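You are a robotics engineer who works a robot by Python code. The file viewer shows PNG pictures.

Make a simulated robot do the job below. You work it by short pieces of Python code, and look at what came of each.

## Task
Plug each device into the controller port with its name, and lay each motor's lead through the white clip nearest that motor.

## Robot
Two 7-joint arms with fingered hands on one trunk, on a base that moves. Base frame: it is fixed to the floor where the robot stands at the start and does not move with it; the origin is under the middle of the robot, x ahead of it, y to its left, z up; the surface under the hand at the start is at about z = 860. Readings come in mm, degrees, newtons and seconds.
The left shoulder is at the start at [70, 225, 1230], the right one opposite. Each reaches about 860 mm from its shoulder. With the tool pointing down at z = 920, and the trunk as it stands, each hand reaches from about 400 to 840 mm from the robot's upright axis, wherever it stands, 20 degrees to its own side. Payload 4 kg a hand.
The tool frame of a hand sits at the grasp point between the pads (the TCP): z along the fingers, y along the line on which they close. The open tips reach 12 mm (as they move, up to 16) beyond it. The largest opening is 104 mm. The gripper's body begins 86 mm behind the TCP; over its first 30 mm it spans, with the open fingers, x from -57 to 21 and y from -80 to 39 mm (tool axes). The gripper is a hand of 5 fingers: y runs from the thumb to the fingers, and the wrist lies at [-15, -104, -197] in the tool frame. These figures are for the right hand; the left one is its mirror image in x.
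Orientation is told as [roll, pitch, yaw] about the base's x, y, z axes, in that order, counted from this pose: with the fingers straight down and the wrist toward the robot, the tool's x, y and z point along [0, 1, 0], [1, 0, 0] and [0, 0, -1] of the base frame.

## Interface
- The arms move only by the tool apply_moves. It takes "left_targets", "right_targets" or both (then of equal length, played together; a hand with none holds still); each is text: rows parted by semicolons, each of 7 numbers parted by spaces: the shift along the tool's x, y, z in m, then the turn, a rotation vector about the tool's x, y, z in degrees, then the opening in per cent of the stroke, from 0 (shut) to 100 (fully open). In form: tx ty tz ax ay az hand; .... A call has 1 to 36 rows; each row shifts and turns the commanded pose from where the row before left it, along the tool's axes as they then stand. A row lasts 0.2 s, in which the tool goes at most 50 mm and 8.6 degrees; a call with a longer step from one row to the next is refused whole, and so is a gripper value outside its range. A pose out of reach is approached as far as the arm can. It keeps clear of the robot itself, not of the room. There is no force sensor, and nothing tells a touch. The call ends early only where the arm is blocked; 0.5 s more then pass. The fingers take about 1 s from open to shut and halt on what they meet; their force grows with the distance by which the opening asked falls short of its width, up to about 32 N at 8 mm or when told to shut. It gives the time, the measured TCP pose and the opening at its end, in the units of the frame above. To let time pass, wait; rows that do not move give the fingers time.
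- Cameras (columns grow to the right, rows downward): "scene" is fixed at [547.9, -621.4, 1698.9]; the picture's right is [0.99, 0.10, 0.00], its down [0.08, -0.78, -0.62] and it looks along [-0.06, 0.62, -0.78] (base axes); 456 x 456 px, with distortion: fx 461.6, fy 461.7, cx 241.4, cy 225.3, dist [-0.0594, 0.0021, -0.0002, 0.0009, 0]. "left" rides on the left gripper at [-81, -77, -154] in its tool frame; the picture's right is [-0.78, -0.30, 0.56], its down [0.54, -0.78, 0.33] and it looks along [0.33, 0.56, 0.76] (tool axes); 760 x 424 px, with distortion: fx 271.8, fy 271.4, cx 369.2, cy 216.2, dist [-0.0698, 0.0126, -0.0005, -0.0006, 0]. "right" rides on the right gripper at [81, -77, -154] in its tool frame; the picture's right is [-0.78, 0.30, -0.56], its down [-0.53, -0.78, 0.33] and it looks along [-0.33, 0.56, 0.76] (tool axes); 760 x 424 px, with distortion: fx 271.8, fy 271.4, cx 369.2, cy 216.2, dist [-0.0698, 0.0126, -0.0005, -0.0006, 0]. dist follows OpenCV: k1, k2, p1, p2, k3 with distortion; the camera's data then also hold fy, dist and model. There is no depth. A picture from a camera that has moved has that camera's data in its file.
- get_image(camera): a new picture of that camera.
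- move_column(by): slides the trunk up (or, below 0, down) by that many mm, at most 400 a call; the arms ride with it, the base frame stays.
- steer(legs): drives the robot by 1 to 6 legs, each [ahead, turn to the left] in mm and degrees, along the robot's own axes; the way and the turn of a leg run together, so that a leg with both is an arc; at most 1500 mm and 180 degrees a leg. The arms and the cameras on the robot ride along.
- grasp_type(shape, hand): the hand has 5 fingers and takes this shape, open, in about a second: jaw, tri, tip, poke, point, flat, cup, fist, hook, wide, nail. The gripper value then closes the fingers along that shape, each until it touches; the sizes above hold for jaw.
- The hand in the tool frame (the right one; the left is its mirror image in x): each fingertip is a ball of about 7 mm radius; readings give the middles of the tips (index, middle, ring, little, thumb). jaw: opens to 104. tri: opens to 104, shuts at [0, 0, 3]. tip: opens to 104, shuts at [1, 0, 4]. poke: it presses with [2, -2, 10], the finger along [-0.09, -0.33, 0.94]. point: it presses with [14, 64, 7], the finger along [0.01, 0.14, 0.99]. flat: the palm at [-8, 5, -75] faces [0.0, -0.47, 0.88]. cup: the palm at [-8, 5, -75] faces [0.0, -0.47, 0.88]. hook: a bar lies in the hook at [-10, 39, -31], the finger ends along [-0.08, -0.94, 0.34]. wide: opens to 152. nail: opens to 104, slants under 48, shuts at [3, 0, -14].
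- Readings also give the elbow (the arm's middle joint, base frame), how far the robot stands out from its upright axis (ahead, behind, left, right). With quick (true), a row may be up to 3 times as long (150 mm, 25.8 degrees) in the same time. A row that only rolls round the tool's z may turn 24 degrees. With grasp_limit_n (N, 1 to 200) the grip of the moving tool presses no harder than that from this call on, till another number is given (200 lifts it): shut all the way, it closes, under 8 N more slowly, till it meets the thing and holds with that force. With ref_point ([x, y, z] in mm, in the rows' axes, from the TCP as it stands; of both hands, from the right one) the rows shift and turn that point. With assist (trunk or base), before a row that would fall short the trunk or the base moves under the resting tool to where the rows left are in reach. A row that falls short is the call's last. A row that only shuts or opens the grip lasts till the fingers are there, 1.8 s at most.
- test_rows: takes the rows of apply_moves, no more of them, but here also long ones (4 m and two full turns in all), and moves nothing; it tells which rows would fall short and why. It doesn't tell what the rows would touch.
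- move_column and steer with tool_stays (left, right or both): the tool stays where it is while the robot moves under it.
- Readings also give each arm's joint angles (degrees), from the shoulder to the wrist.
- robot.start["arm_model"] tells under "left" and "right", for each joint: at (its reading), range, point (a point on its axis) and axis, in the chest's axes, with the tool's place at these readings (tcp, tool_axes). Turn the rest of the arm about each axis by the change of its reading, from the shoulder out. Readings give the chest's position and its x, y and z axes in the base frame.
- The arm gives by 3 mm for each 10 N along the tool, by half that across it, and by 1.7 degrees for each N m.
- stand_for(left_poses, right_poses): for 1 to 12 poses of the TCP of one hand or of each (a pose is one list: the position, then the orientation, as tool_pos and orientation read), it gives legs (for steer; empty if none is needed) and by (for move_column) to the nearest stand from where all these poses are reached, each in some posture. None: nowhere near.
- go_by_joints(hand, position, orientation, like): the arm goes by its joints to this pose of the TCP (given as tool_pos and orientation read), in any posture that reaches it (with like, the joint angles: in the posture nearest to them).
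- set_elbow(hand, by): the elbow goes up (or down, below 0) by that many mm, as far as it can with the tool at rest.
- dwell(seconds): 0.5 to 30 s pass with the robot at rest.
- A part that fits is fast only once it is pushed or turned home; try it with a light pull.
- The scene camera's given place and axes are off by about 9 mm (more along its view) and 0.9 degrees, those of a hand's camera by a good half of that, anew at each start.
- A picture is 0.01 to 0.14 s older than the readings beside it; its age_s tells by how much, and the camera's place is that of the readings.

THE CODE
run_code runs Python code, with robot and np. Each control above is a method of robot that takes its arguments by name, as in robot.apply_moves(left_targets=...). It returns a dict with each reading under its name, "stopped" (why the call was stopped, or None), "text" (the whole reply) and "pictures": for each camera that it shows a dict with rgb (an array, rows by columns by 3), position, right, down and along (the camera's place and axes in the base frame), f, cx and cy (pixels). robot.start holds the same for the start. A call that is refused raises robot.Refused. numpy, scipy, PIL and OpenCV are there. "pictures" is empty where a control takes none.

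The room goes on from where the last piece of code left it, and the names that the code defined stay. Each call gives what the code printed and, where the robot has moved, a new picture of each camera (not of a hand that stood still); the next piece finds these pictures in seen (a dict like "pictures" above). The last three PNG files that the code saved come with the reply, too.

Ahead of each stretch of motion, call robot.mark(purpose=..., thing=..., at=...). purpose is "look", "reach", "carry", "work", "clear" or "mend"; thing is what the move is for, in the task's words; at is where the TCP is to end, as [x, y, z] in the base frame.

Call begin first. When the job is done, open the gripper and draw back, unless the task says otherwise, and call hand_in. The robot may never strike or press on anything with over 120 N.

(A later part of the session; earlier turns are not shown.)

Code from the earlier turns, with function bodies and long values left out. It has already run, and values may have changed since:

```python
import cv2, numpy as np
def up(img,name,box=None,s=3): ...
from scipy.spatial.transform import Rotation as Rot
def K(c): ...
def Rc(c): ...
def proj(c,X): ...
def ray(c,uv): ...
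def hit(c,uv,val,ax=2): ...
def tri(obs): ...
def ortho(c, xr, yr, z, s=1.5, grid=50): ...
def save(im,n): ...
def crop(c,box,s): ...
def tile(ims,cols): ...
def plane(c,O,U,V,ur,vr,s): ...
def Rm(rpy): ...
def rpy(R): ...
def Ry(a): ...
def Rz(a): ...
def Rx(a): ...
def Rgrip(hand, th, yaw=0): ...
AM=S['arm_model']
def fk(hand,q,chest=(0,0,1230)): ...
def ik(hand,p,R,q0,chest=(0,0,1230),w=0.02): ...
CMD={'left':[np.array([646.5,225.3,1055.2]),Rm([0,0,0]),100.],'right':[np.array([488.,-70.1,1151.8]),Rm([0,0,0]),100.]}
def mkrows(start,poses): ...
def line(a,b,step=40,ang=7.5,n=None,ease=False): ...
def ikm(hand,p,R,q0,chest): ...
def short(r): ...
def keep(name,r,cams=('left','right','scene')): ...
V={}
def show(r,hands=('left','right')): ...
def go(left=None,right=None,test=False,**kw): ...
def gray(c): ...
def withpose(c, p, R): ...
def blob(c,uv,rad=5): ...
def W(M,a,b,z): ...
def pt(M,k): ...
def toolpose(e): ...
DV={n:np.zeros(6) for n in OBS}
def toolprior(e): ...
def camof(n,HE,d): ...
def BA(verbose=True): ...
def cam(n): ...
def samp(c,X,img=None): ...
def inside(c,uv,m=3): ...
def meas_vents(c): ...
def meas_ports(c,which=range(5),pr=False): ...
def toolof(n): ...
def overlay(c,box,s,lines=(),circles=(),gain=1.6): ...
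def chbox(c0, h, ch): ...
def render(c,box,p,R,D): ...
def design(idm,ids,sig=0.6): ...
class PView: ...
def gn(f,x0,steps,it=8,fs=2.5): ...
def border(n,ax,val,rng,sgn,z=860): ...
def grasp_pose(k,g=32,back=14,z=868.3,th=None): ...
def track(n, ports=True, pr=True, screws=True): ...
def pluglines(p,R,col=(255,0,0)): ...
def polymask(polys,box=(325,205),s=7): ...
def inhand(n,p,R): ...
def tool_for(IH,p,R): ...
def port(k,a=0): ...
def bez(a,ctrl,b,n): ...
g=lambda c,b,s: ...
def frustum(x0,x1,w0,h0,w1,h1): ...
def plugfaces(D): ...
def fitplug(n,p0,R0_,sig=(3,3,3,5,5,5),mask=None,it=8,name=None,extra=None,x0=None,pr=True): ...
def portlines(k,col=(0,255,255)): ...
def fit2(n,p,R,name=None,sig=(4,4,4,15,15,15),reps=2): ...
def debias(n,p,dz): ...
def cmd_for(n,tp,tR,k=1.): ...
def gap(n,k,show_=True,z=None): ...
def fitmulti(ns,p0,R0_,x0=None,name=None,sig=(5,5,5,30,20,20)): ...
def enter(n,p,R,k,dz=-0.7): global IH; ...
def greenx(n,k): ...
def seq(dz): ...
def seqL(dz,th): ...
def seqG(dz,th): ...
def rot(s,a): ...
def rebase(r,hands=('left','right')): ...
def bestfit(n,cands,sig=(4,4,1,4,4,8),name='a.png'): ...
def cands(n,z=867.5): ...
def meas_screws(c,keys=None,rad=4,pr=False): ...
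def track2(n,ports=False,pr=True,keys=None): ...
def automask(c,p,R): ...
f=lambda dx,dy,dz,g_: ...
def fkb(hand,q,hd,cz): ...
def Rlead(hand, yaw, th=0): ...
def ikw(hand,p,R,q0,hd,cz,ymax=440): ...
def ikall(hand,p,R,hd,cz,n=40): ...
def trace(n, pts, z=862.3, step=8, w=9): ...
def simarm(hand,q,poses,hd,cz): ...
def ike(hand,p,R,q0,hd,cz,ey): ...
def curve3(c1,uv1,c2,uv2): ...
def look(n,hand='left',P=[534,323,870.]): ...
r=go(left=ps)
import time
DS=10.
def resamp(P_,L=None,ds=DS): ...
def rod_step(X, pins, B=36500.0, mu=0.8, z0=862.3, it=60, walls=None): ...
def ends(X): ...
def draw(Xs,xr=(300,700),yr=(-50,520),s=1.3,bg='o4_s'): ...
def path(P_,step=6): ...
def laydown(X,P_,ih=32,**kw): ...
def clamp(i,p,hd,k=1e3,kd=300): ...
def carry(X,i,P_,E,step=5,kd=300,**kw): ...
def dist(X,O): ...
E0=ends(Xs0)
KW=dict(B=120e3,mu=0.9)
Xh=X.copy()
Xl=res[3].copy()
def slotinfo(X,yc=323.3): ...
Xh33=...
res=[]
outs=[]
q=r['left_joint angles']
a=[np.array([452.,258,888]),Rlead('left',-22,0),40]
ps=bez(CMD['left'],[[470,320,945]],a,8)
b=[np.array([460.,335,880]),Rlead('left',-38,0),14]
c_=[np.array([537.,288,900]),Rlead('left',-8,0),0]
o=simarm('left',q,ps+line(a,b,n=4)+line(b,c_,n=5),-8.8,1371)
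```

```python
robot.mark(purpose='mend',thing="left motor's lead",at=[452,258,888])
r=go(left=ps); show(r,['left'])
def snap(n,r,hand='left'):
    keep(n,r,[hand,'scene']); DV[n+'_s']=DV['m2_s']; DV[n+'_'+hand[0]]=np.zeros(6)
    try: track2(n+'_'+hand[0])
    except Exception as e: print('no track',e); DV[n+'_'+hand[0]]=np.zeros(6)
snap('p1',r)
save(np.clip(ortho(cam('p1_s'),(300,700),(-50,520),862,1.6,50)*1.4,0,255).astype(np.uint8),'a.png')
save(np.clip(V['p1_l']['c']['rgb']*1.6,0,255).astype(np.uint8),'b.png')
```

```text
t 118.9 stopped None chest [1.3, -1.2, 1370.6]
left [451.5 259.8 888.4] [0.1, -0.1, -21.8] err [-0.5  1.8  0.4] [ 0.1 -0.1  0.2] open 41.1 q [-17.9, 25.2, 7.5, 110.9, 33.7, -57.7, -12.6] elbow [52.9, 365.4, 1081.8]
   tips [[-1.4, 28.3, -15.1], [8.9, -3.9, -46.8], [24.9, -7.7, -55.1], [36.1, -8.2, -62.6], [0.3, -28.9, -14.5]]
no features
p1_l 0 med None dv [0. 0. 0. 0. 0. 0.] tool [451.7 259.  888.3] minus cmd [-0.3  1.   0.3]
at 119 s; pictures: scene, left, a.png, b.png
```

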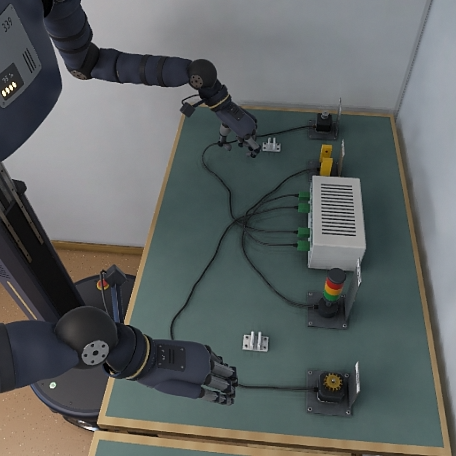

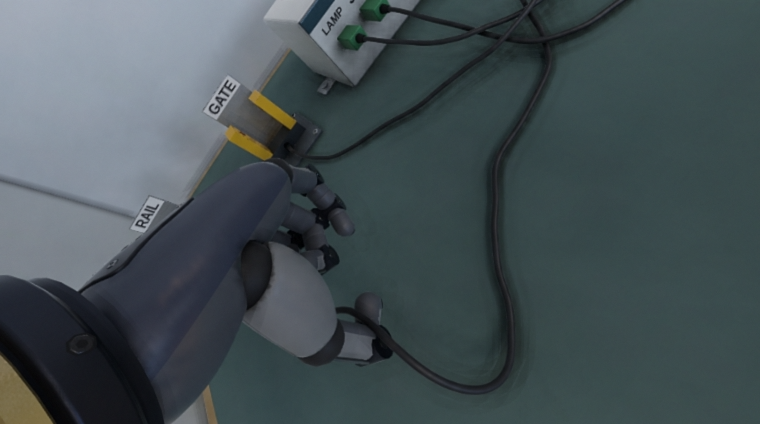

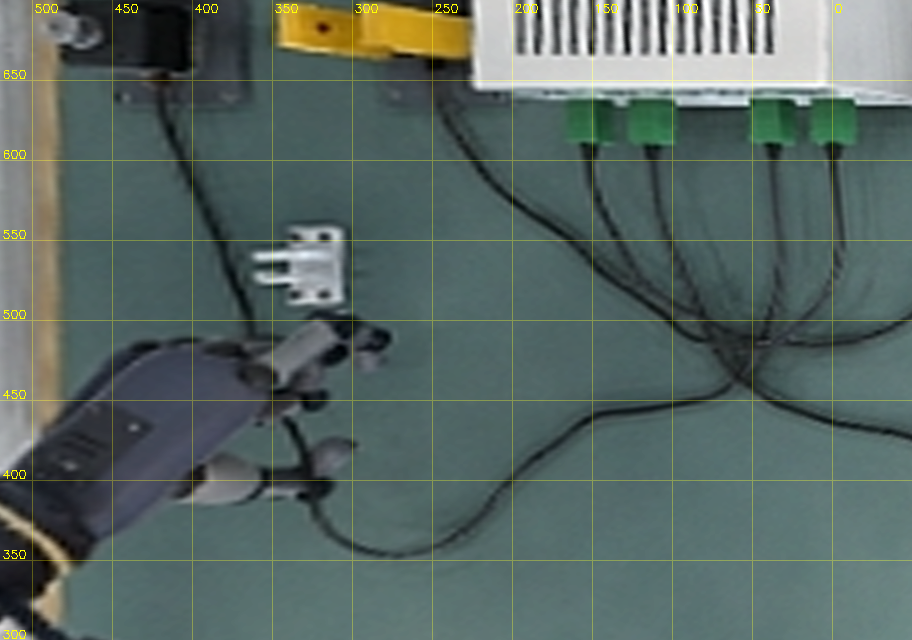

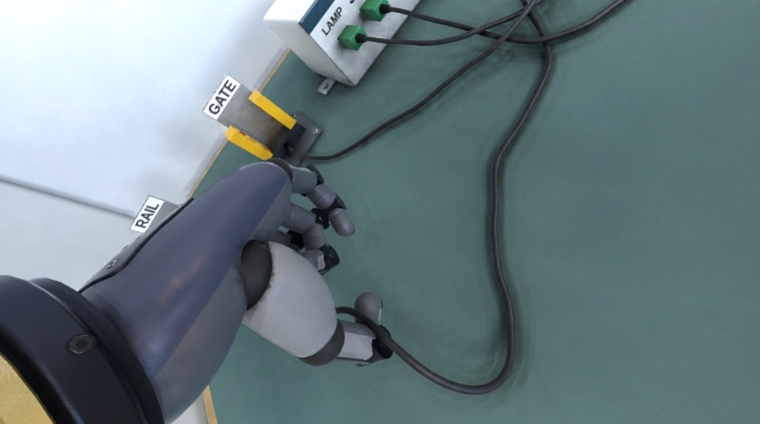

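```python
p,R,_=CMD['left']
r=go(left=[[p+[2,0,0],R,60],[p+[4,0,0],R,80],[p+[4,0,0],R,92]]); show(r,['left'])
snap('p2',r)
save(np.clip(ortho(cam('p2_s'),(300,700),(-50,520),862,1.6,50)*1.4,0,255).astype(np.uint8),'a.png')
save(np.clip(V['p2_l']['c']['rgb']*1.6,0,255).astype(np.uint8),'b.png')
```

```text
t 120.4 stopped None chest [1.3, -1.0, 1370.6]
left [457.5 258.9 887.3] [0.1, -0.1, -21.8] err [ 1.5  0.9 -0.7] [ 0.1 -0.1  0.2] open 94.5 q [-17.0, 25.1, 7.1, 110.3, 33.5, -57.9, -12.5] elbow [57.0, 364.4, 1081.0]
   tips [[-0.4, 55.0, 4.5], [8.9, -3.9, -46.8], [24.9, -7.7, -55.1], [36.1, -8.2, -62.6], [0.1, -56.5, 3.0]]
no features
p2_l 0 med None dv [0. 0. 0. 0. 0. 0.] tool [456.8 258.4 888.1] minus cmd [0.8 0.3 0.1]
at 120 s; pictures: scene, left, a.png, b.png
```

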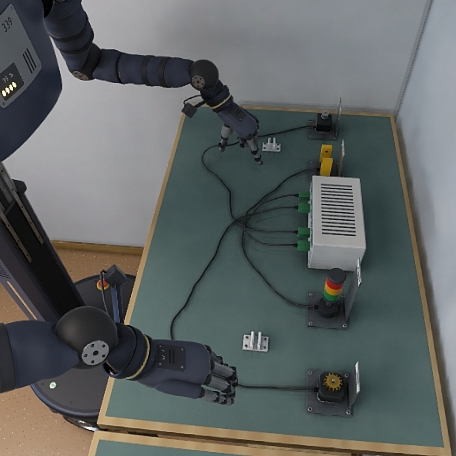

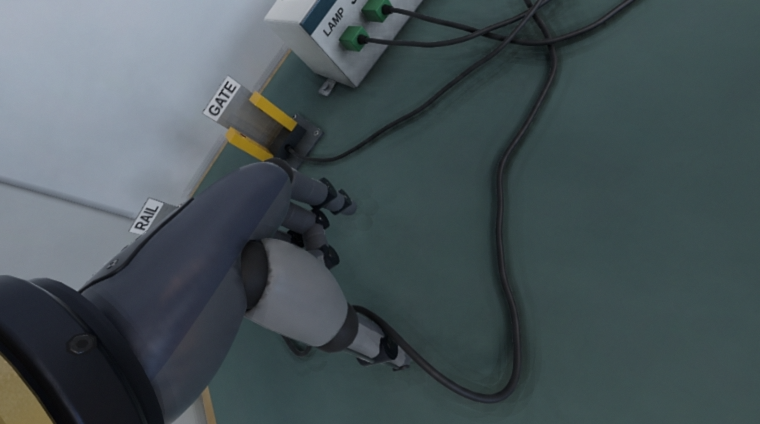

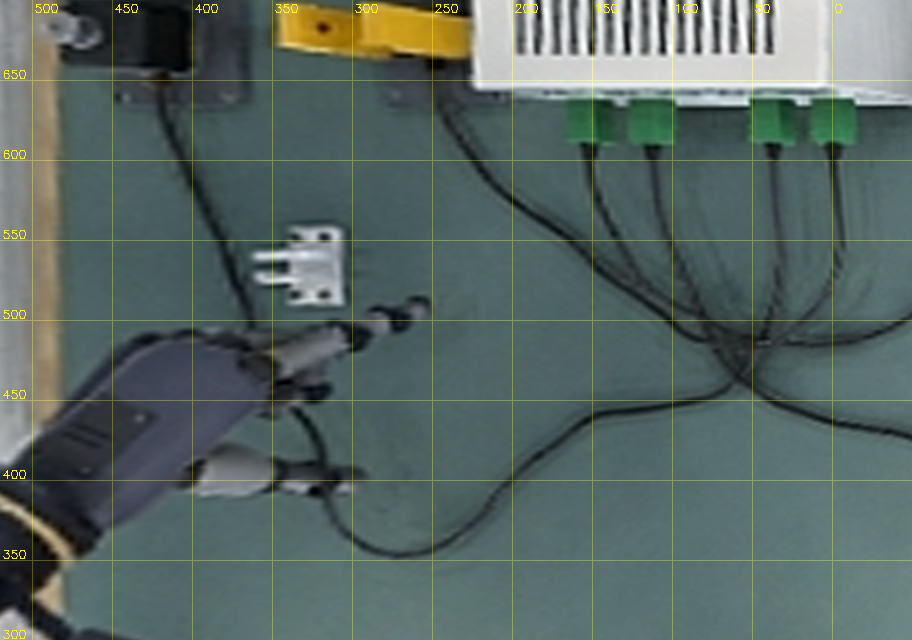

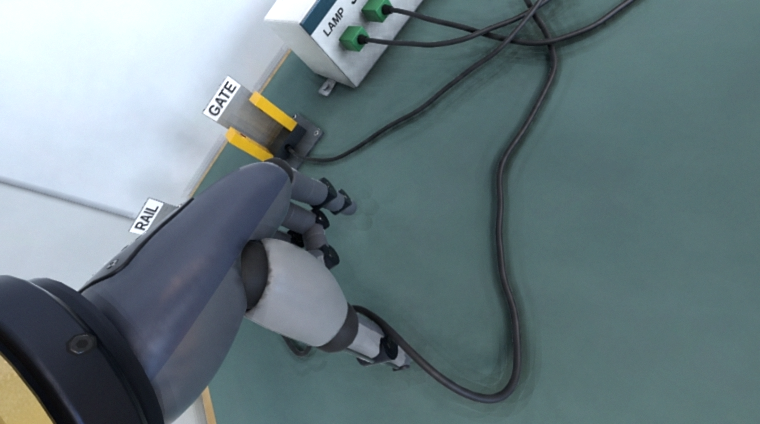

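```python
a=[np.array([458.,308,892]),Rlead('left',-40,0),80]
ps=line(CMD['left'],a,n=4,ease=True)
o=simarm('left',r['left_joint angles'],ps,-8.8,1371); print(o[-1])
robot.mark(purpose='mend',thing="left motor's lead",at=[458,308,892])
r=go(left=ps); show(r,['left'])
snap('p3',r)
save(np.clip(ortho(cam('p3_s'),(300,700),(-50,520),862,1.6,50)*1.4,0,255).astype(np.uint8),'a.png')
save(np.clip(V['p3_l']['c']['rgb']*1.6,0,255).astype(np.uint8),'b.png')
```

```text
(array([-16.6,  37.7,   8.8, 101.3,  60.4, -56.9, -38.1]), np.float64(0.0017259633555640633), array([  80.2,  422. , 1117. ]), array([ 387.6,  386.6, 1089.2]))
t 121.7 stopped None chest [1.4, -0.8, 1370.6]
left [457.4 307.9 890.3] [-0.1, 0.0, -40.0] err [-0.6 -0.1 -1.7] [-0.1  0.1  0. ] open 85.6 q [-16.9, 39.4, 7.5, 101.2, 61.5, -55.2, -37.2] elbow [81.2, 428.9, 1123.0]
   tips [[-0.4, 45.5, 4.9], [9.0, -4.5, -48.9], [25.0, -8.0, -56.9], [36.9, -7.9, -62.4], [-0.6, -48.8, 4.0]]
p3_l 6 med 0.07 dv [ 1.  -0.4  1.1 -0.   0.  -0.1] tool [458.3 307.7 891.9] minus cmd [ 0.3 -0.3 -0.1]
at 122 s; pictures: scene, left, a.png, b.png
```

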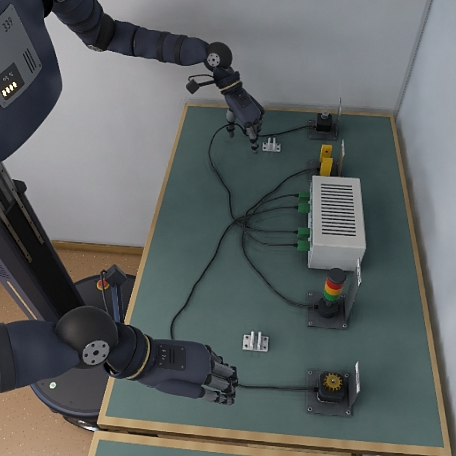

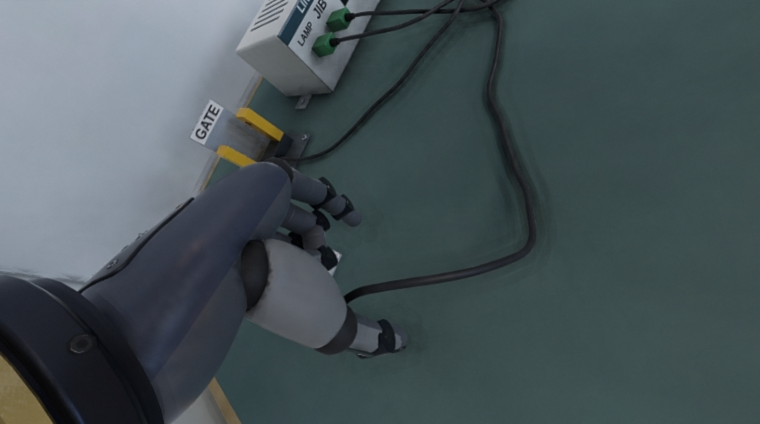

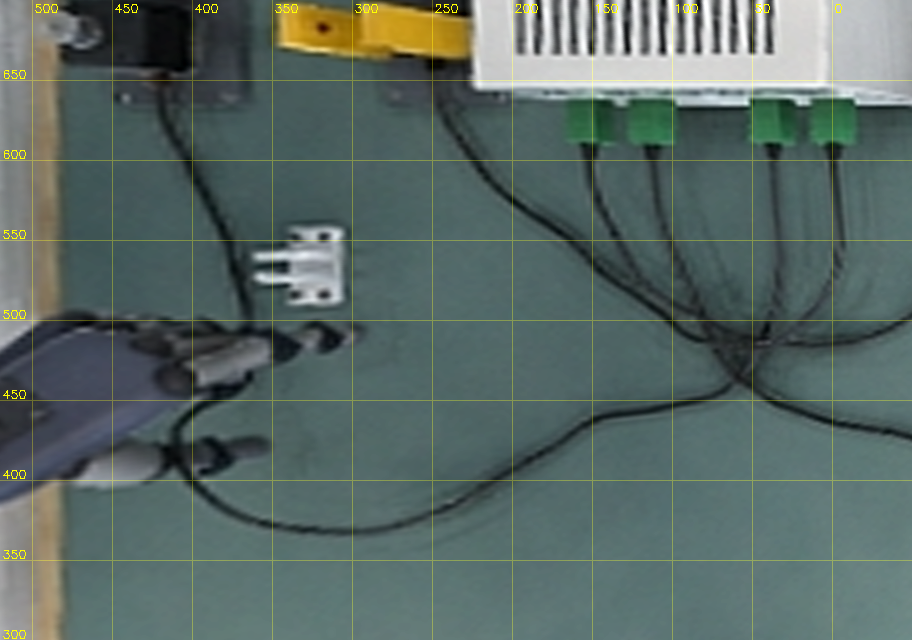

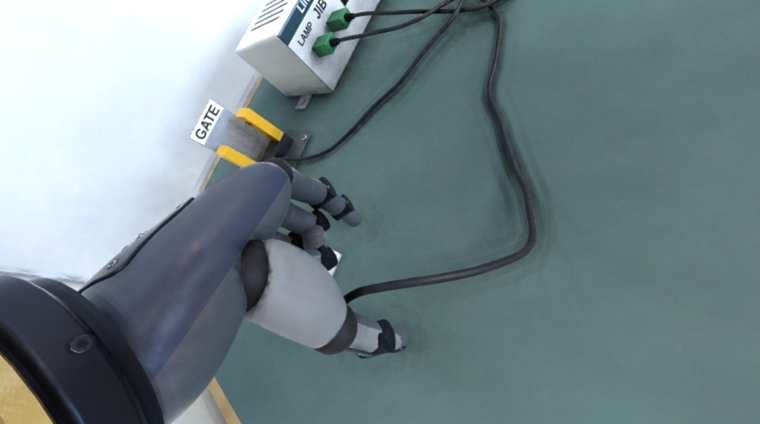

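```python
c=cam('p3_l'); cs=cam('p3_s')
save(np.clip(crop(cs,(190,80,310,200),8)*1.5,0,255).astype(np.uint8),'a.png')
save(g(c,(230,150,580,400),3),'b.png')
save(np.clip(crop(cam('p2_s'),(190,80,310,200),8)*1.5,0,255).astype(np.uint8),'c.png')
```

```text
at 122 s; pictures: a.png, b.png, c.png
```

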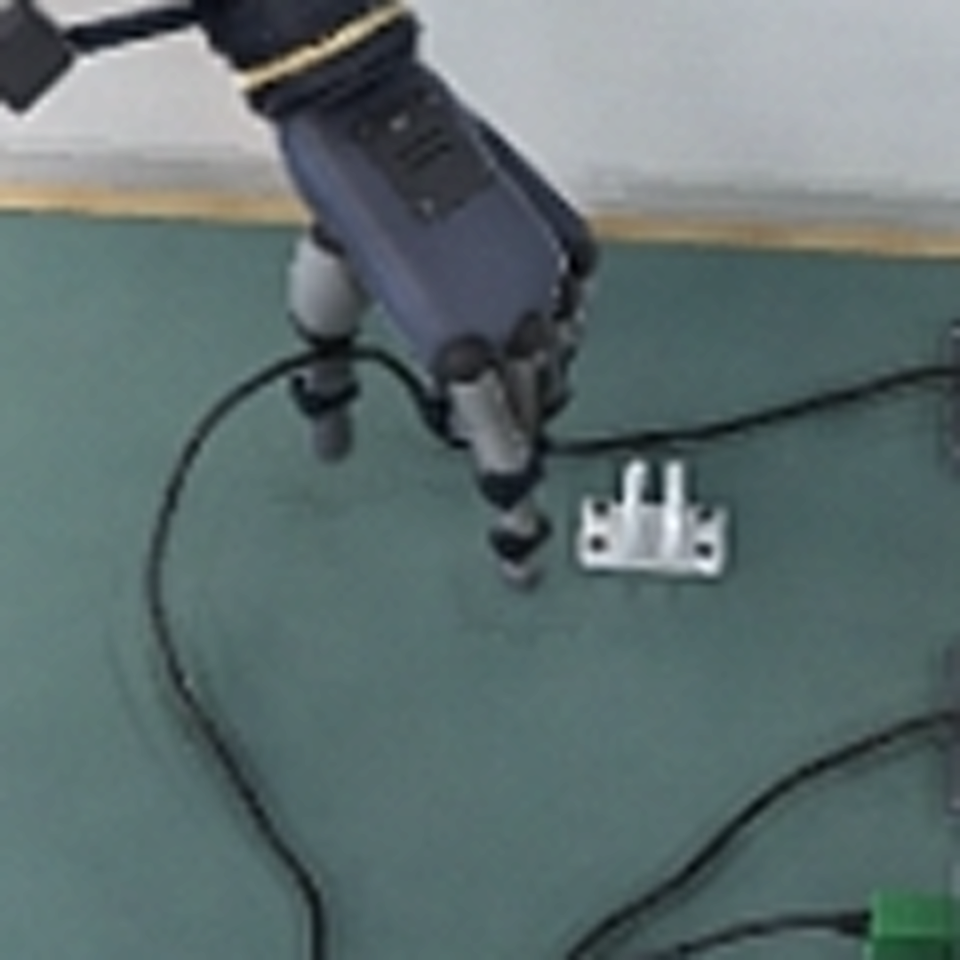

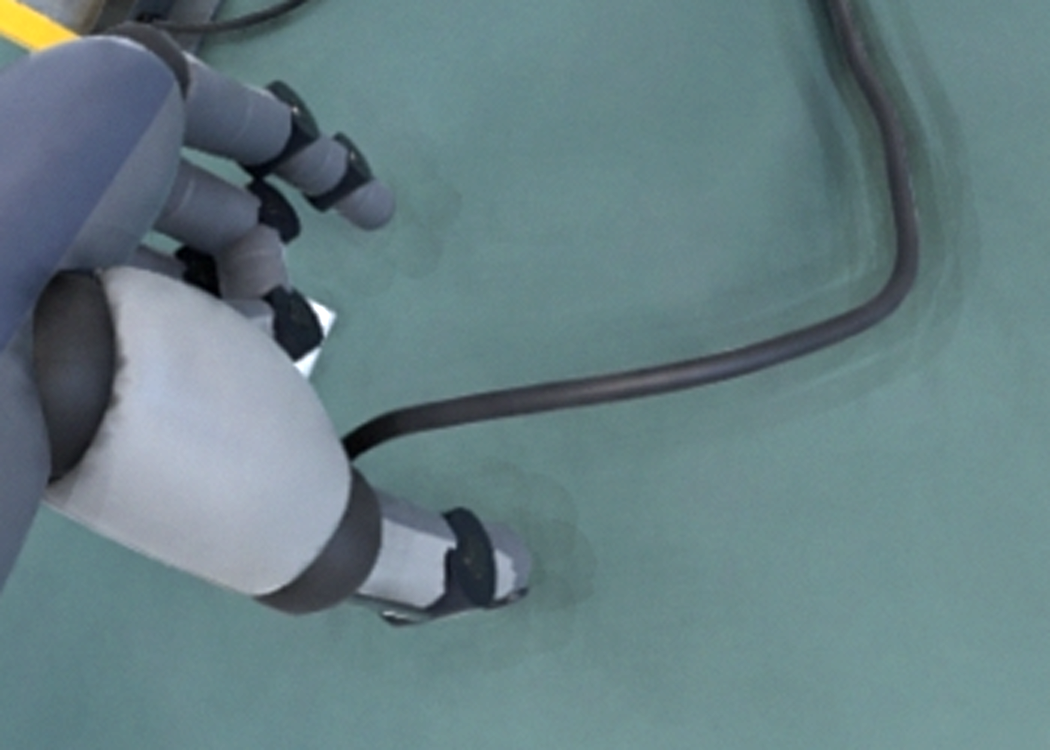

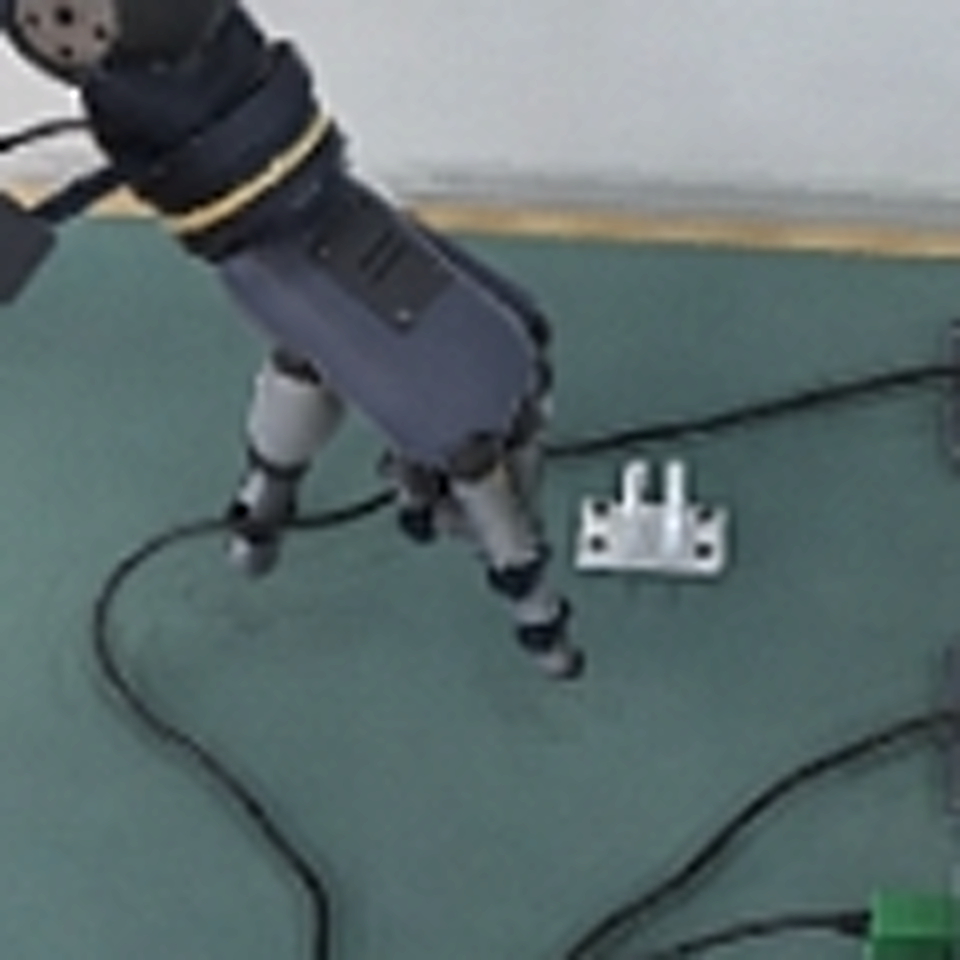

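```python
Lf=np.array([(350,445),(390,424),(450,410),(550,395),(650,381),(750,358),(850,324),(900,280),(905,220),(890,130),(850,40)],float)/3+[230,150]-.333
S=np.array([(430,410),(410,380),(380,358),(340,350),(300,360),(250,385),(205,425),(175,485),(156,560),(158,630),(185,695),(240,780),(300,875),(318,920),(320,960)])/8+[190,80]-0.44
A=curve3(c,Lf,cs,S); p,R=toolof('p3_l'); print(np.c_[A,(A[:,:3]-p)@R])
print(p+R@np.array([-0.6,-48.8,4]))
```

```text
[[ 427.6  320.3  935.6    0.1  -10.2  -31.7  -43.7]
 [ 420.6  313.9  937.9    0.1  -19.6  -32.9  -46. ]
 [ 412.3  307.9  937.5    0.1  -29.5  -35.4  -45.6]
 [ 400.6  300.   934.3    0.1  -43.1  -39.3  -42.3]
 [ 390.8  292.8  927.8    0.1  -54.9  -42.1  -35.8]
 [ 382.8  283.9  915.8   -0.1  -66.8  -42.5  -23.8]
 [ 390.6  258.8  816.1    0.   -80.8  -20.4   75.9]
 [ 375.9  255.5  865.2    0.   -92.9  -29.5   26.9]
 [ 376.7  247.   876.7   -0.   -98.9  -23.5   15.3]
 [ 384.9  229.6  874.5   -0.  -106.9   -6.    17.6]
 [ 400.6  207.6  865.8   -0.  -113.7   20.2   26.3]]
[420.6 338.6 887.9]
at 122 s; pictures: none, as the robot has not moved
```

```python
robot.mark(purpose='mend',thing="left motor's lead",at=[466,347,880])
r=robot.grasp_type(shape='tip',hand='left'); CMD['left'][2]=100; show(r,['left'])
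snap('p4',r)
c=cam('p4_l'); cs=cam('p4_s')
save(np.clip(crop(cs,(190,80,310,200),8)*1.5,0,255).astype(np.uint8),'a.png')
save(g(c,(230,150,580,400),3),'b.png')
```

```text
t 122.6 stopped None chest [1.4, -1.1, 1370.6]
left [457.8 307.4 890.2] [0.0, 0.1, -40.0] err [-0.2 -0.6 -1.8] [0.1 0.1 0. ] open 99.4 q [-16.7, 39.4, 7.3, 101.1, 61.2, -55.3, -37.0] elbow [83.4, 428.6, 1120.6]
   tips [[-0.2, 53.1, 4.4], [8.9, -4.3, -46.6], [25.7, -7.3, -55.4], [37.1, -7.5, -63.0], [0.1, -58.3, 1.5]]
p4_l 6 med 0.07 dv [ 1.1 -0.3  0.8 -0.   0.  -0.1] tool [459.2 307.3 891.6] minus cmd [ 1.2 -0.7 -0.4]
at 123 s; pictures: scene, left, a.png, b.png
```

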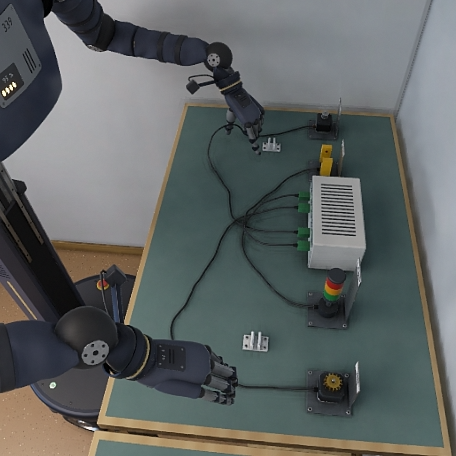

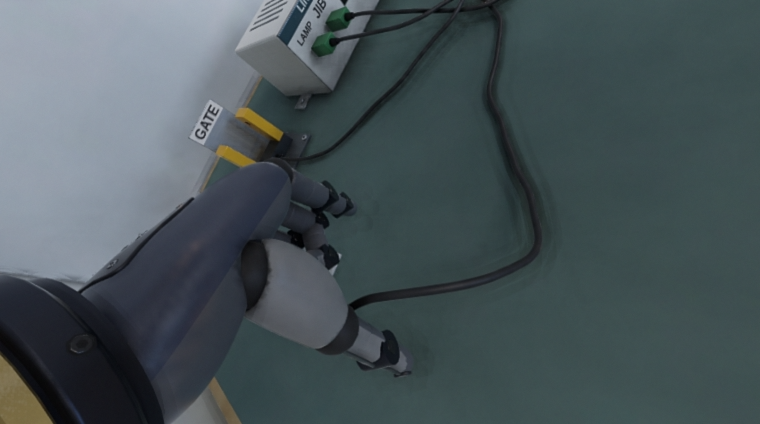

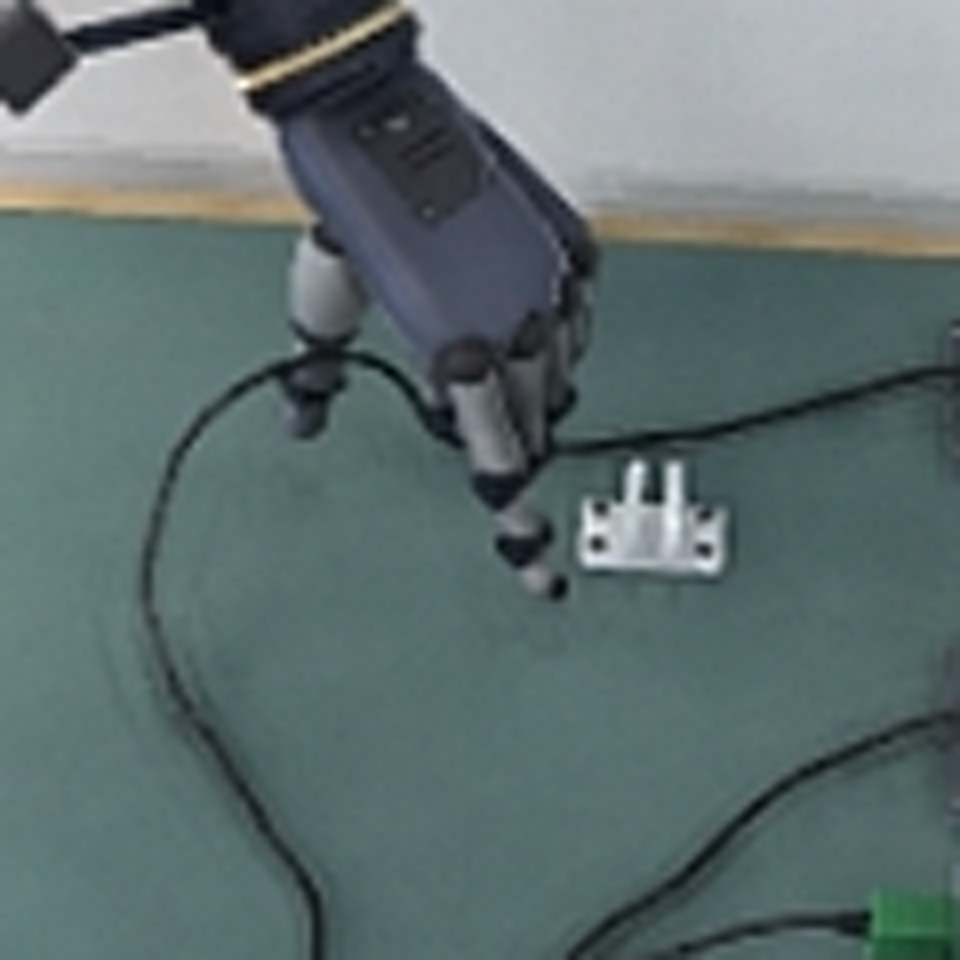

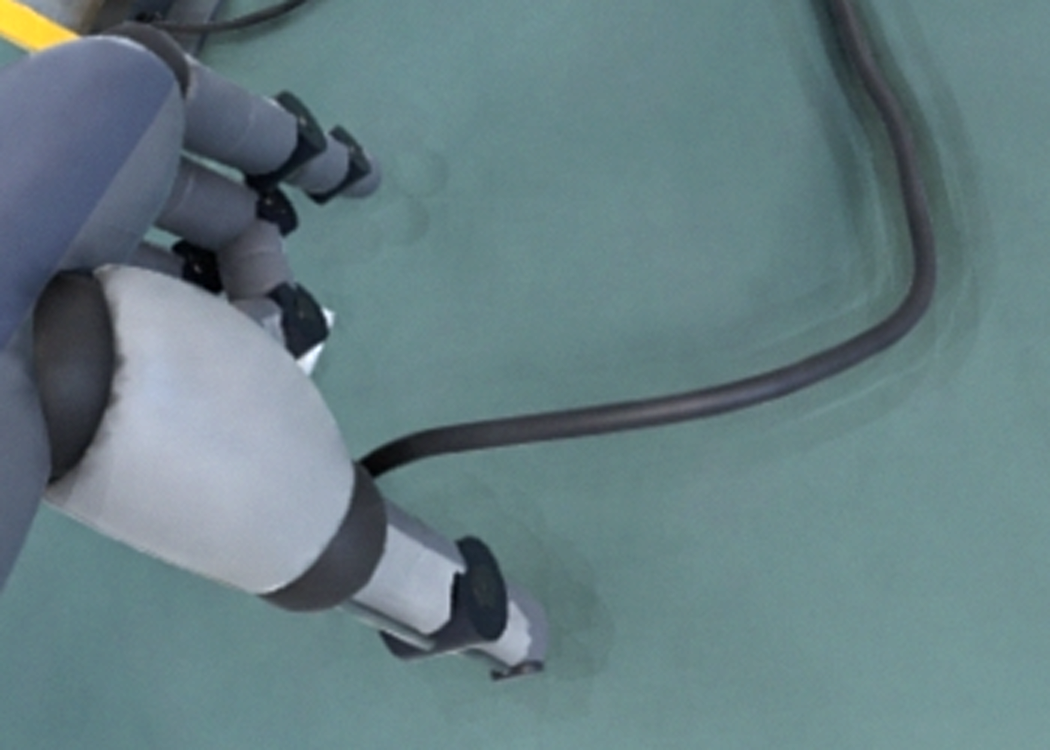

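```python
def rod_step(X,pins,B=120e3,mu=0.9,z0=862.3,it=60,clip=None,posts=()):
    n=len(X); X0=X.copy(); X=X.copy()
    D1=np.diff(np.eye(n),axis=0); D2=np.diff(np.eye(n),2,axis=0)
    K=B/DS**3*D2.T@D2; ks=4000.; H0=np.kron(K,np.eye(3))
    Nf=np.where(X0[:,2]<z0+0.3,DS,0.)
    for k in range(it):
        d=D1@X; l=np.linalg.norm(d,axis=1); t=d/l[:,None]
        G=K@X+D1.T@(ks*(l-DS)[:,None]*t); G[:,2]+=DS
        H=H0.copy(); T=np.clip(ks*(l-DS)/l,0,None)
        for i in range(n-1):
            h=ks*np.outer(t[i],t[i])+T[i]*np.eye(3); a=slice(3*i,3*i+3); b=slice(3*i+3,3*i+6)
            H[a,a]+=h;H[b,b]+=h;H[a,b]-=h;H[b,a]-=h
        dg=np.full((n,3),0.6); zf=np.full(n,z0)
        if clip is not None:
            m=(abs(X[:,1]-clip[1])<16)&(abs(X[:,0]-clip[0])<24); zf[m]+=3
            m=(abs(X[:,1]-clip[1])<16)&(abs(X[:,0]-clip[0])<9)&(X[:,2]<884)
            e=X[:,0]-clip[0]; e=np.sign(e)*np.clip(abs(e)-2.7,0,None)*m; G[:,0]+=300*e; dg[:,0]+=300*(e!=0)
        for pc,rr in posts:
            v=X[:,:2]-pc; dd=np.linalg.norm(v,axis=1); e=np.clip(rr-dd,0,None); G[:,:2]-=(100*e/dd)[:,None]*v; dg[:,:2]+=100*(e>0)[:,None]
        pen=np.clip(zf-X[:,2],0,None); kc=100.
        G[:,2]-=kc*pen; dg[:,2]+=kc*(pen>0)
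        Nf=0.7*Nf+0.3*np.minimum(kc*pen,150)
        u=X[:,:2]-X0[:,:2]; un=np.sqrt((u**2).sum(1)+0.02**2); w=mu*Nf/un
        G[:,:2]+=w[:,None]*u; dg[:,:2]+=w[:,None]
        for i,p,kk in pins: G[i]+=kk*(X[i]-p); dg[i]+=kk
        dx=-np.linalg.solve(H+np.diag(dg.ravel()),G.ravel()).reshape(n,3)
        m=np.abs(dx).max(); X+=dx*min(1,2/m)
        if m<0.01 and k>5: break
    return X
Xa=resamp([(655,408,873),(637,406,872),(600,395,863),(550,374,862.3),(500,363,862.3),(475,355,872),(450,340,903),(427,322,934),(411,310,937),(390,293,927),(378,275,905),(375,252,880),(385,229,867),(401,207,862.3),(438,155,862.3),(448,100,862.3),(468,58,862.3),(510,22,866),(560,5,895),(590,4,904),(606,4,904.6)])
print(len(Xa)); Ea=ends(Xa)
outs=[]
for B_ in (120e3,250e3,500e3):
    X=Xa.copy()
    for k in range(8): X=rod_step(X,Ea,B=B_,posts=[(np.array([423,337.]),15)])
    outs.append(X); print(B_,X[np.argmax(X[:60,2])].round(0),X[18:26].round(0).tolist())
im2=np.clip(crop(cs,(190,80,310,200),6)*1.4,0,255).astype(np.uint8).copy()
for X,col in zip([Xa]+outs,[(255,255,0),(255,0,0),(0,255,255),(255,0,255)]):
    u=((proj(cs,X)-[190,80]+.42)*6).astype(np.int32)
    for a in u: cv2.circle(im2,tuple(map(int,a)),2,col,-1)
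save(im2,'a.png')
```

```text
79
120000.0 [655. 408. 873.] [[485.0, 357.0, 862.0], [476.0, 353.0, 862.0], [467.0, 347.0, 862.0], [459.0, 342.0, 862.0], [451.0, 336.0, 862.0], [442.0, 331.0, 862.0], [434.0, 326.0, 862.0], [424.0, 323.0, 862.0]]
250000.0 [655. 408. 873.] [[487.0, 350.0, 862.0], [478.0, 345.0, 862.0], [469.0, 341.0, 862.0], [460.0, 337.0, 862.0], [451.0, 333.0, 862.0], [442.0, 329.0, 862.0], [433.0, 326.0, 862.0], [423.0, 323.0, 862.0]]
500000.0 [655. 408. 873.] [[487.0, 352.0, 862.0], [478.0, 347.0, 862.0], [470.0, 343.0, 862.0], [461.0, 338.0, 862.0], [452.0, 334.0, 862.0], [443.0, 330.0, 862.0], [433.0, 327.0, 862.0], [424.0, 323.0, 862.0]]
at 123 s; pictures: a.png
```

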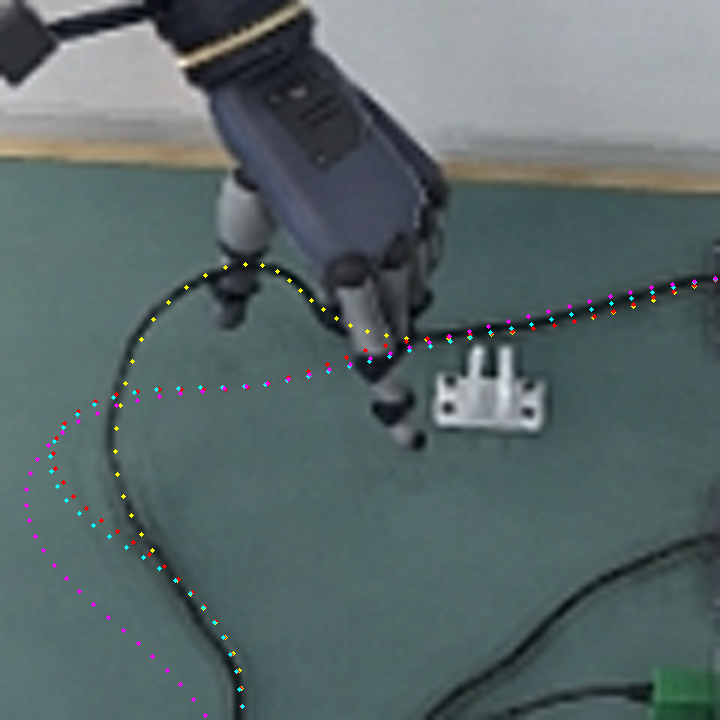

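```python
c0=dict(cam('m2_s')); c0['rgb']=robot.start['pictures']['scene']['rgb']
save(np.clip(ortho(c0,(230,720),(-430,520),862,1.5,50)*1.4,0,255).astype(np.uint8),'a.png')
save(np.clip(ortho(cam('p4_s'),(230,720),(-430,520),862,1.5,50)*1.4,0,255).astype(np.uint8),'b.png')
```

```text
at 123 s; pictures: a.png, b.png
```

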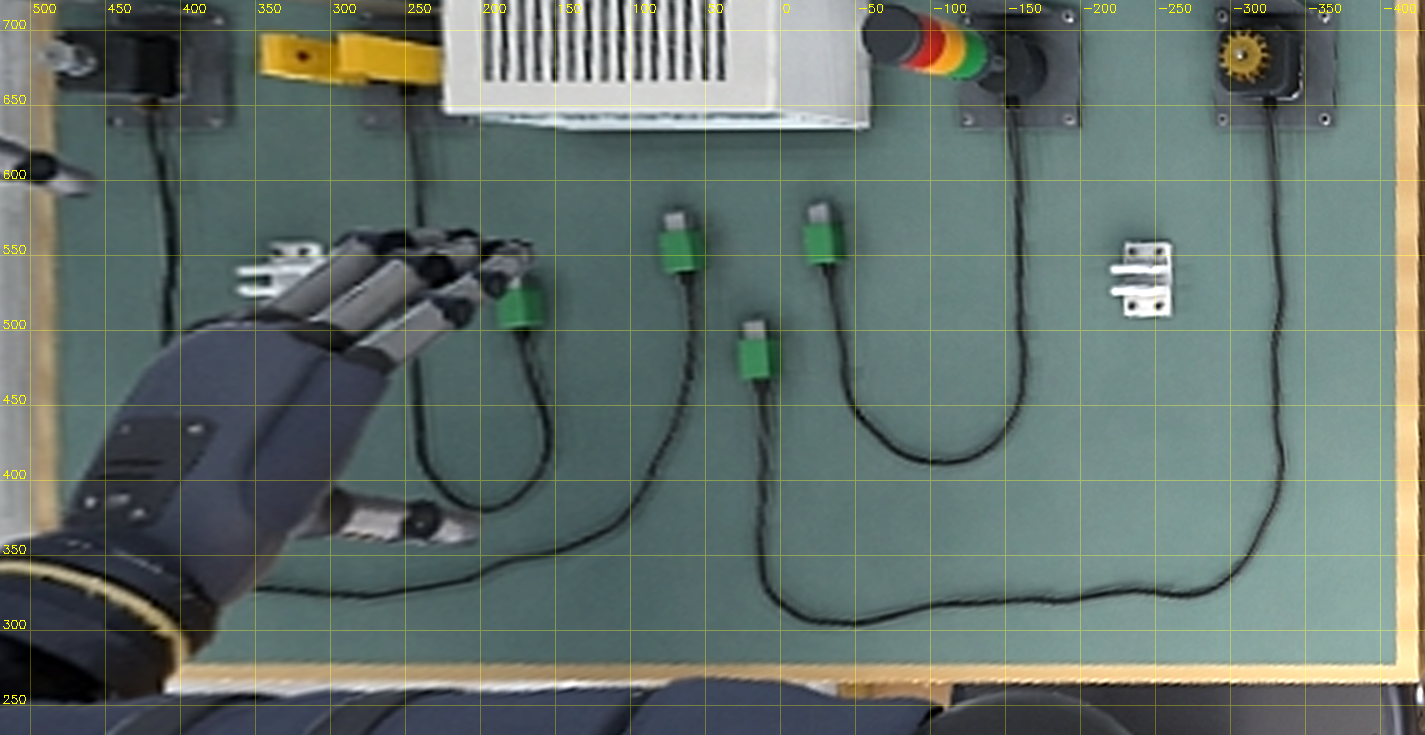

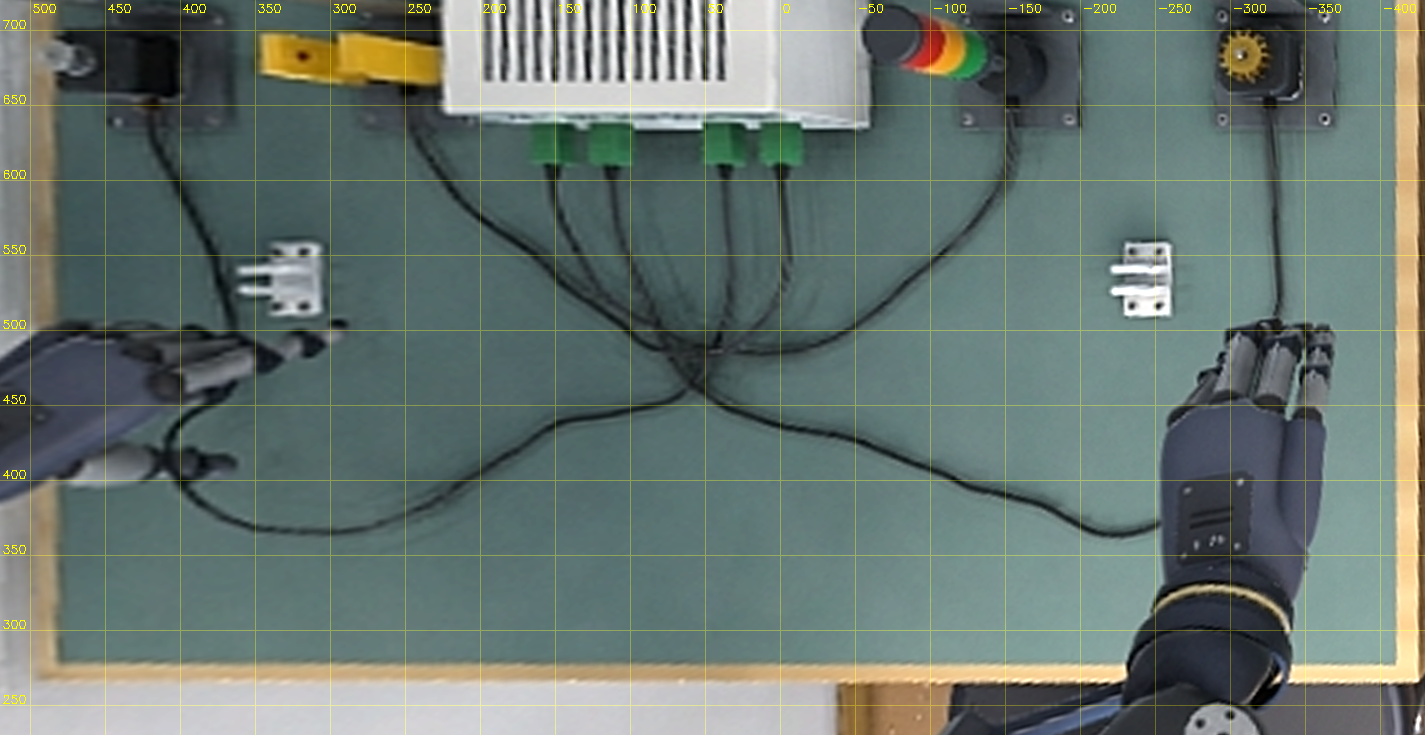

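```python
def skew(v):
    o=np.zeros(v.shape[:-1]+(3,3)); o[...,0,1]=-v[...,2];o[...,0,2]=v[...,1];o[...,1,0]=v[...,2];o[...,1,2]=-v[...,0];o[...,2,0]=-v[...,1];o[...,2,1]=v[...,0]; return o
def frames(X):
    t=np.diff(X,axis=0); t/=np.linalg.norm(t,axis=1,keepdims=True); y=np.cross([0,0,1.],t); y/=np.linalg.norm(y,axis=1,keepdims=True)
    return np.stack([t,y,np.cross(t,y)],2)
class Rod:
    def __init__(s,X,rest=1.,B=120e3,mu=0.9,gj=0.8):
        s.p0=X[0].copy(); s.R=frames(X); s.B=B; s.mu=mu; s.gj=gj
        s.k0=Rot.from_matrix(np.einsum('nji,njk->nik',s.R[:-1],s.R[1:])).as_rotvec()*rest; s.k0[:,:2]=0
        s.R0=s.R[0].copy(); s.end=(X[-1].copy(),s.R[-1].copy()); s.n=len(s.R); s.Nf=np.full(s.n+1,DS); s.extra=np.zeros(s.n+1)
    def X(s): return s.p0+np.r_[np.zeros((1,3)),np.cumsum(s.R[:,:,0]*DS,0)]
    def copy(s):
        import copy; return copy.deepcopy(s)
    def step(s,pins=(),oris=(),it=30,clip=None,posts=(),z0=862.3):
        n=s.n; X0=s.X(); W=np.array([s.gj,1,1])*s.B/DS; Lo=np.tril(np.ones((n+1,n)),-1)
        for k in range(it):
            X=s.X(); R=s.R; G=np.zeros((n+1,3)); G[:,2]+=DS; dg=np.full((n+1,3),0.25); zf=np.full(n+1,z0)
            if clip is not None:
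                zf[(abs(X[:,1]-clip[1])<16)&(abs(X[:,0]-clip[0])<24)]+=3
                m=(abs(X[:,1]-clip[1])<16)&(abs(X[:,0]-clip[0])<9)&(X[:,2]<884)
                e=X[:,0]-clip[0]; e=np.sign(e)*np.clip(abs(e)-2.7,0,None)*m; G[:,0]+=200*e; dg[:,0]+=200*(e!=0)
            for pc,rr in posts:
                v=X[:,:2]-pc; dd=np.linalg.norm(v,axis=1); e=np.clip(rr-dd,0,None); G[:,:2]-=(50*e/dd)[:,None]*v; dg[:,:2]+=50*(e>0)[:,None]
            pen=np.clip(zf-X[:,2],0,None); kc=60.; G[:,2]-=kc*pen; dg[:,2]+=kc*(pen>0)
            s.Nf=0.7*s.Nf+0.3*np.minimum(kc*pen,150)
            u=X[:,:2]-X0[:,:2]; un=np.sqrt((u**2).sum(1)+0.03**2); w=s.mu*(s.Nf+s.extra)/un
            G[:,:2]+=w[:,None]*u; dg[:,:2]+=w[:,None]
            for i,p,kk in list(pins)+[(n,s.end[0],300.)]: G[i]+=kk*(X[i]-p); dg[i]+=kk
            S=-skew(R[:,:,0]*DS)            # dp = S_i d_i
            Gs=Lo.T@G; g_=np.einsum('nji,nj->ni',S,Gs)
            C=np.cumsum(dg[::-1],0)[::-1][1:]; idx=np.maximum.outer(np.arange(n),np.arange(n))
            H=np.einsum('iab,ija,jac->ibjc',S,C[idx],S,optimize=True)
            ten=np.clip(-(Gs*R[:,:,0]).sum(1),0,None)*DS
            kap=Rot.from_matrix(np.einsum('nji,njk->nik',R[:-1],R[1:])).as_rotvec(); Sk=skew(kap)
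            Jr=np.eye(3)+0.5*Sk+Sk@Sk/12; A=Jr@np.transpose(R[1:],(0,2,1)); m_=np.einsum('nji,nj->ni',A,W*(kap-s.k0)); AA=np.einsum('nji,j,njk->nik',A,W,A)
            g_[1:]+=m_; g_[:-1]-=m_; ii=np.arange(n-1); ar=np.arange(n)
            H[ii,:,ii,:]+=AA; H[ii+1,:,ii+1,:]+=AA; H[ii,:,ii+1,:]-=AA; H[ii+1,:,ii,:]-=AA
            H[ar,:,ar,:]+=(ten+20)[:,None,None]*np.eye(3)
            for i,Rt,kk in list(oris)+[(0,s.R0,1e5),(n-1,s.end[1],1e5)]:
                g_[i]+=kk*Rot.from_matrix(R[i]@Rt.T).as_rotvec(); H[i,:,i,:]+=kk*np.eye(3)
            d=-np.linalg.solve(H.reshape(3*n,3*n),g_.ravel()).reshape(n,3)
            dp=np.abs(np.cumsum(np.einsum('nij,nj->ni',S,d),0)).max(); f=min(1,2.5/dp,0.15/np.abs(d).max())
            s.R=Rot.from_rotvec(d*f).as_matrix()@R
            if dp<0.02 and k>4: break
        return s
    def move(s,i,P_,clampit=True,step=5,ko=5e4,**kw):
        # P_: rows x y z yaw-turn (deg, relative to the grasp)
        Rg=s.R[i].copy()
        for p in path([list(s.X()[i])+[0]]+[list(q_) for q_ in P_],step):
            s.step([(i,p[:3],300.)],[(i,Rz(p[3])@Rg,ko)] if clampit else [],**kw)
        return s
    def plug(s,P_):
        R1=s.end[1].copy(); R2=np.eye(3)
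        pp=path([s.end[0]]+P_,6)
        for k,p in enumerate(pp):
            s.end=(p,Rot.from_rotvec(Rot.from_matrix(R2@R1.T).as_rotvec()*(k+1)/len(pp)).as_matrix()@R1); s.step(it=15)
        return s
zz=862.3
Xr0=resamp([(655,408,873),(637,408,872),(586,407,863.5),(520,408,zz),(460,409,zz),(400,409,zz),(360,398,zz),(336,370,zz),(328,340,zz),(324,275,zz),(335,205,zz),(350,160,zz),(370,112,zz),(410,85,zz),(470,62,863),(520,58,868),(545,58,869)])
print(len(Xr0))
def hist(rest,B,mu=0.9):
    rd=Rod(Xr0,rest,B,mu); rd.plug([[560,30,915],[570,4,905],[606,4,904.6]]); o={}; o['n2']=rd.X()
    rd.extra[60:66]=25
    X=rd.X(); p=X[30]; T=X[31]-X[30]; h0=np.degrees(np.arctan2(T[1],T[0]))%360
    rd.move(30,[[p[0],p[1],885,0],[400,364,915,238-h0],[470,360,925,258-h0],[538,356,925,273-h0]]); o['n5']=rd.X()
    rd.move(30,[[534,355,901,18],[532,356,866,14]]); o['o3']=rd.X()
    X=rd.X(); rd.move(31,[[500,345,900,0],[490,335,940,0],[481,330,977,0]],clampit=False); o['o4']=rd.X()
    rd.move(30,[[440,310,955,0],[412,277,915,0]],clampit=False); o['p1']=rd.X()
    for p in path([[404,280,0],[423,337,0]],4): rd.step(posts=[(p[:2],13)],it=25)
    for k in range(3): rd.step(posts=[(p[:2],13)])
    o['p3']=rd.X()
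    return rd,o
t0=time.time(); RES={}
for key in ((1,120e3),(1,300e3)):
    RES[key]=hist(*key); print(key,time.time()-t0)
def cmp(RES):
    ims=[]
    for k,n in (('n5','n5_s'),('o3','o3_s'),('o4','o4_s'),('p1','p1_s'),('p3','p3_s')):
        cs=cam(n); im2=np.clip(crop(cs,(190,90,320,250),4)*1.4,0,255).astype(np.uint8).copy()
        for (rd,o),col in zip(RES.values(),[(255,255,0),(255,0,0),(0,255,255),(255,0,255)]):
            for a in ((proj(cs,o[k])-[190,90]+.375)*4).astype(np.int32): cv2.circle(im2,tuple(map(int,a)),1,col,-1)
        ims.append(im2)
    ims.append(ims[-1]*0); save(tile(ims,3),'a.png')
cmp(RES)
```

```text
80
(1, 120000.0) 14.209926843643188
(1, 300000.0) 29.681366443634033
at 123 s; pictures: a.png
```

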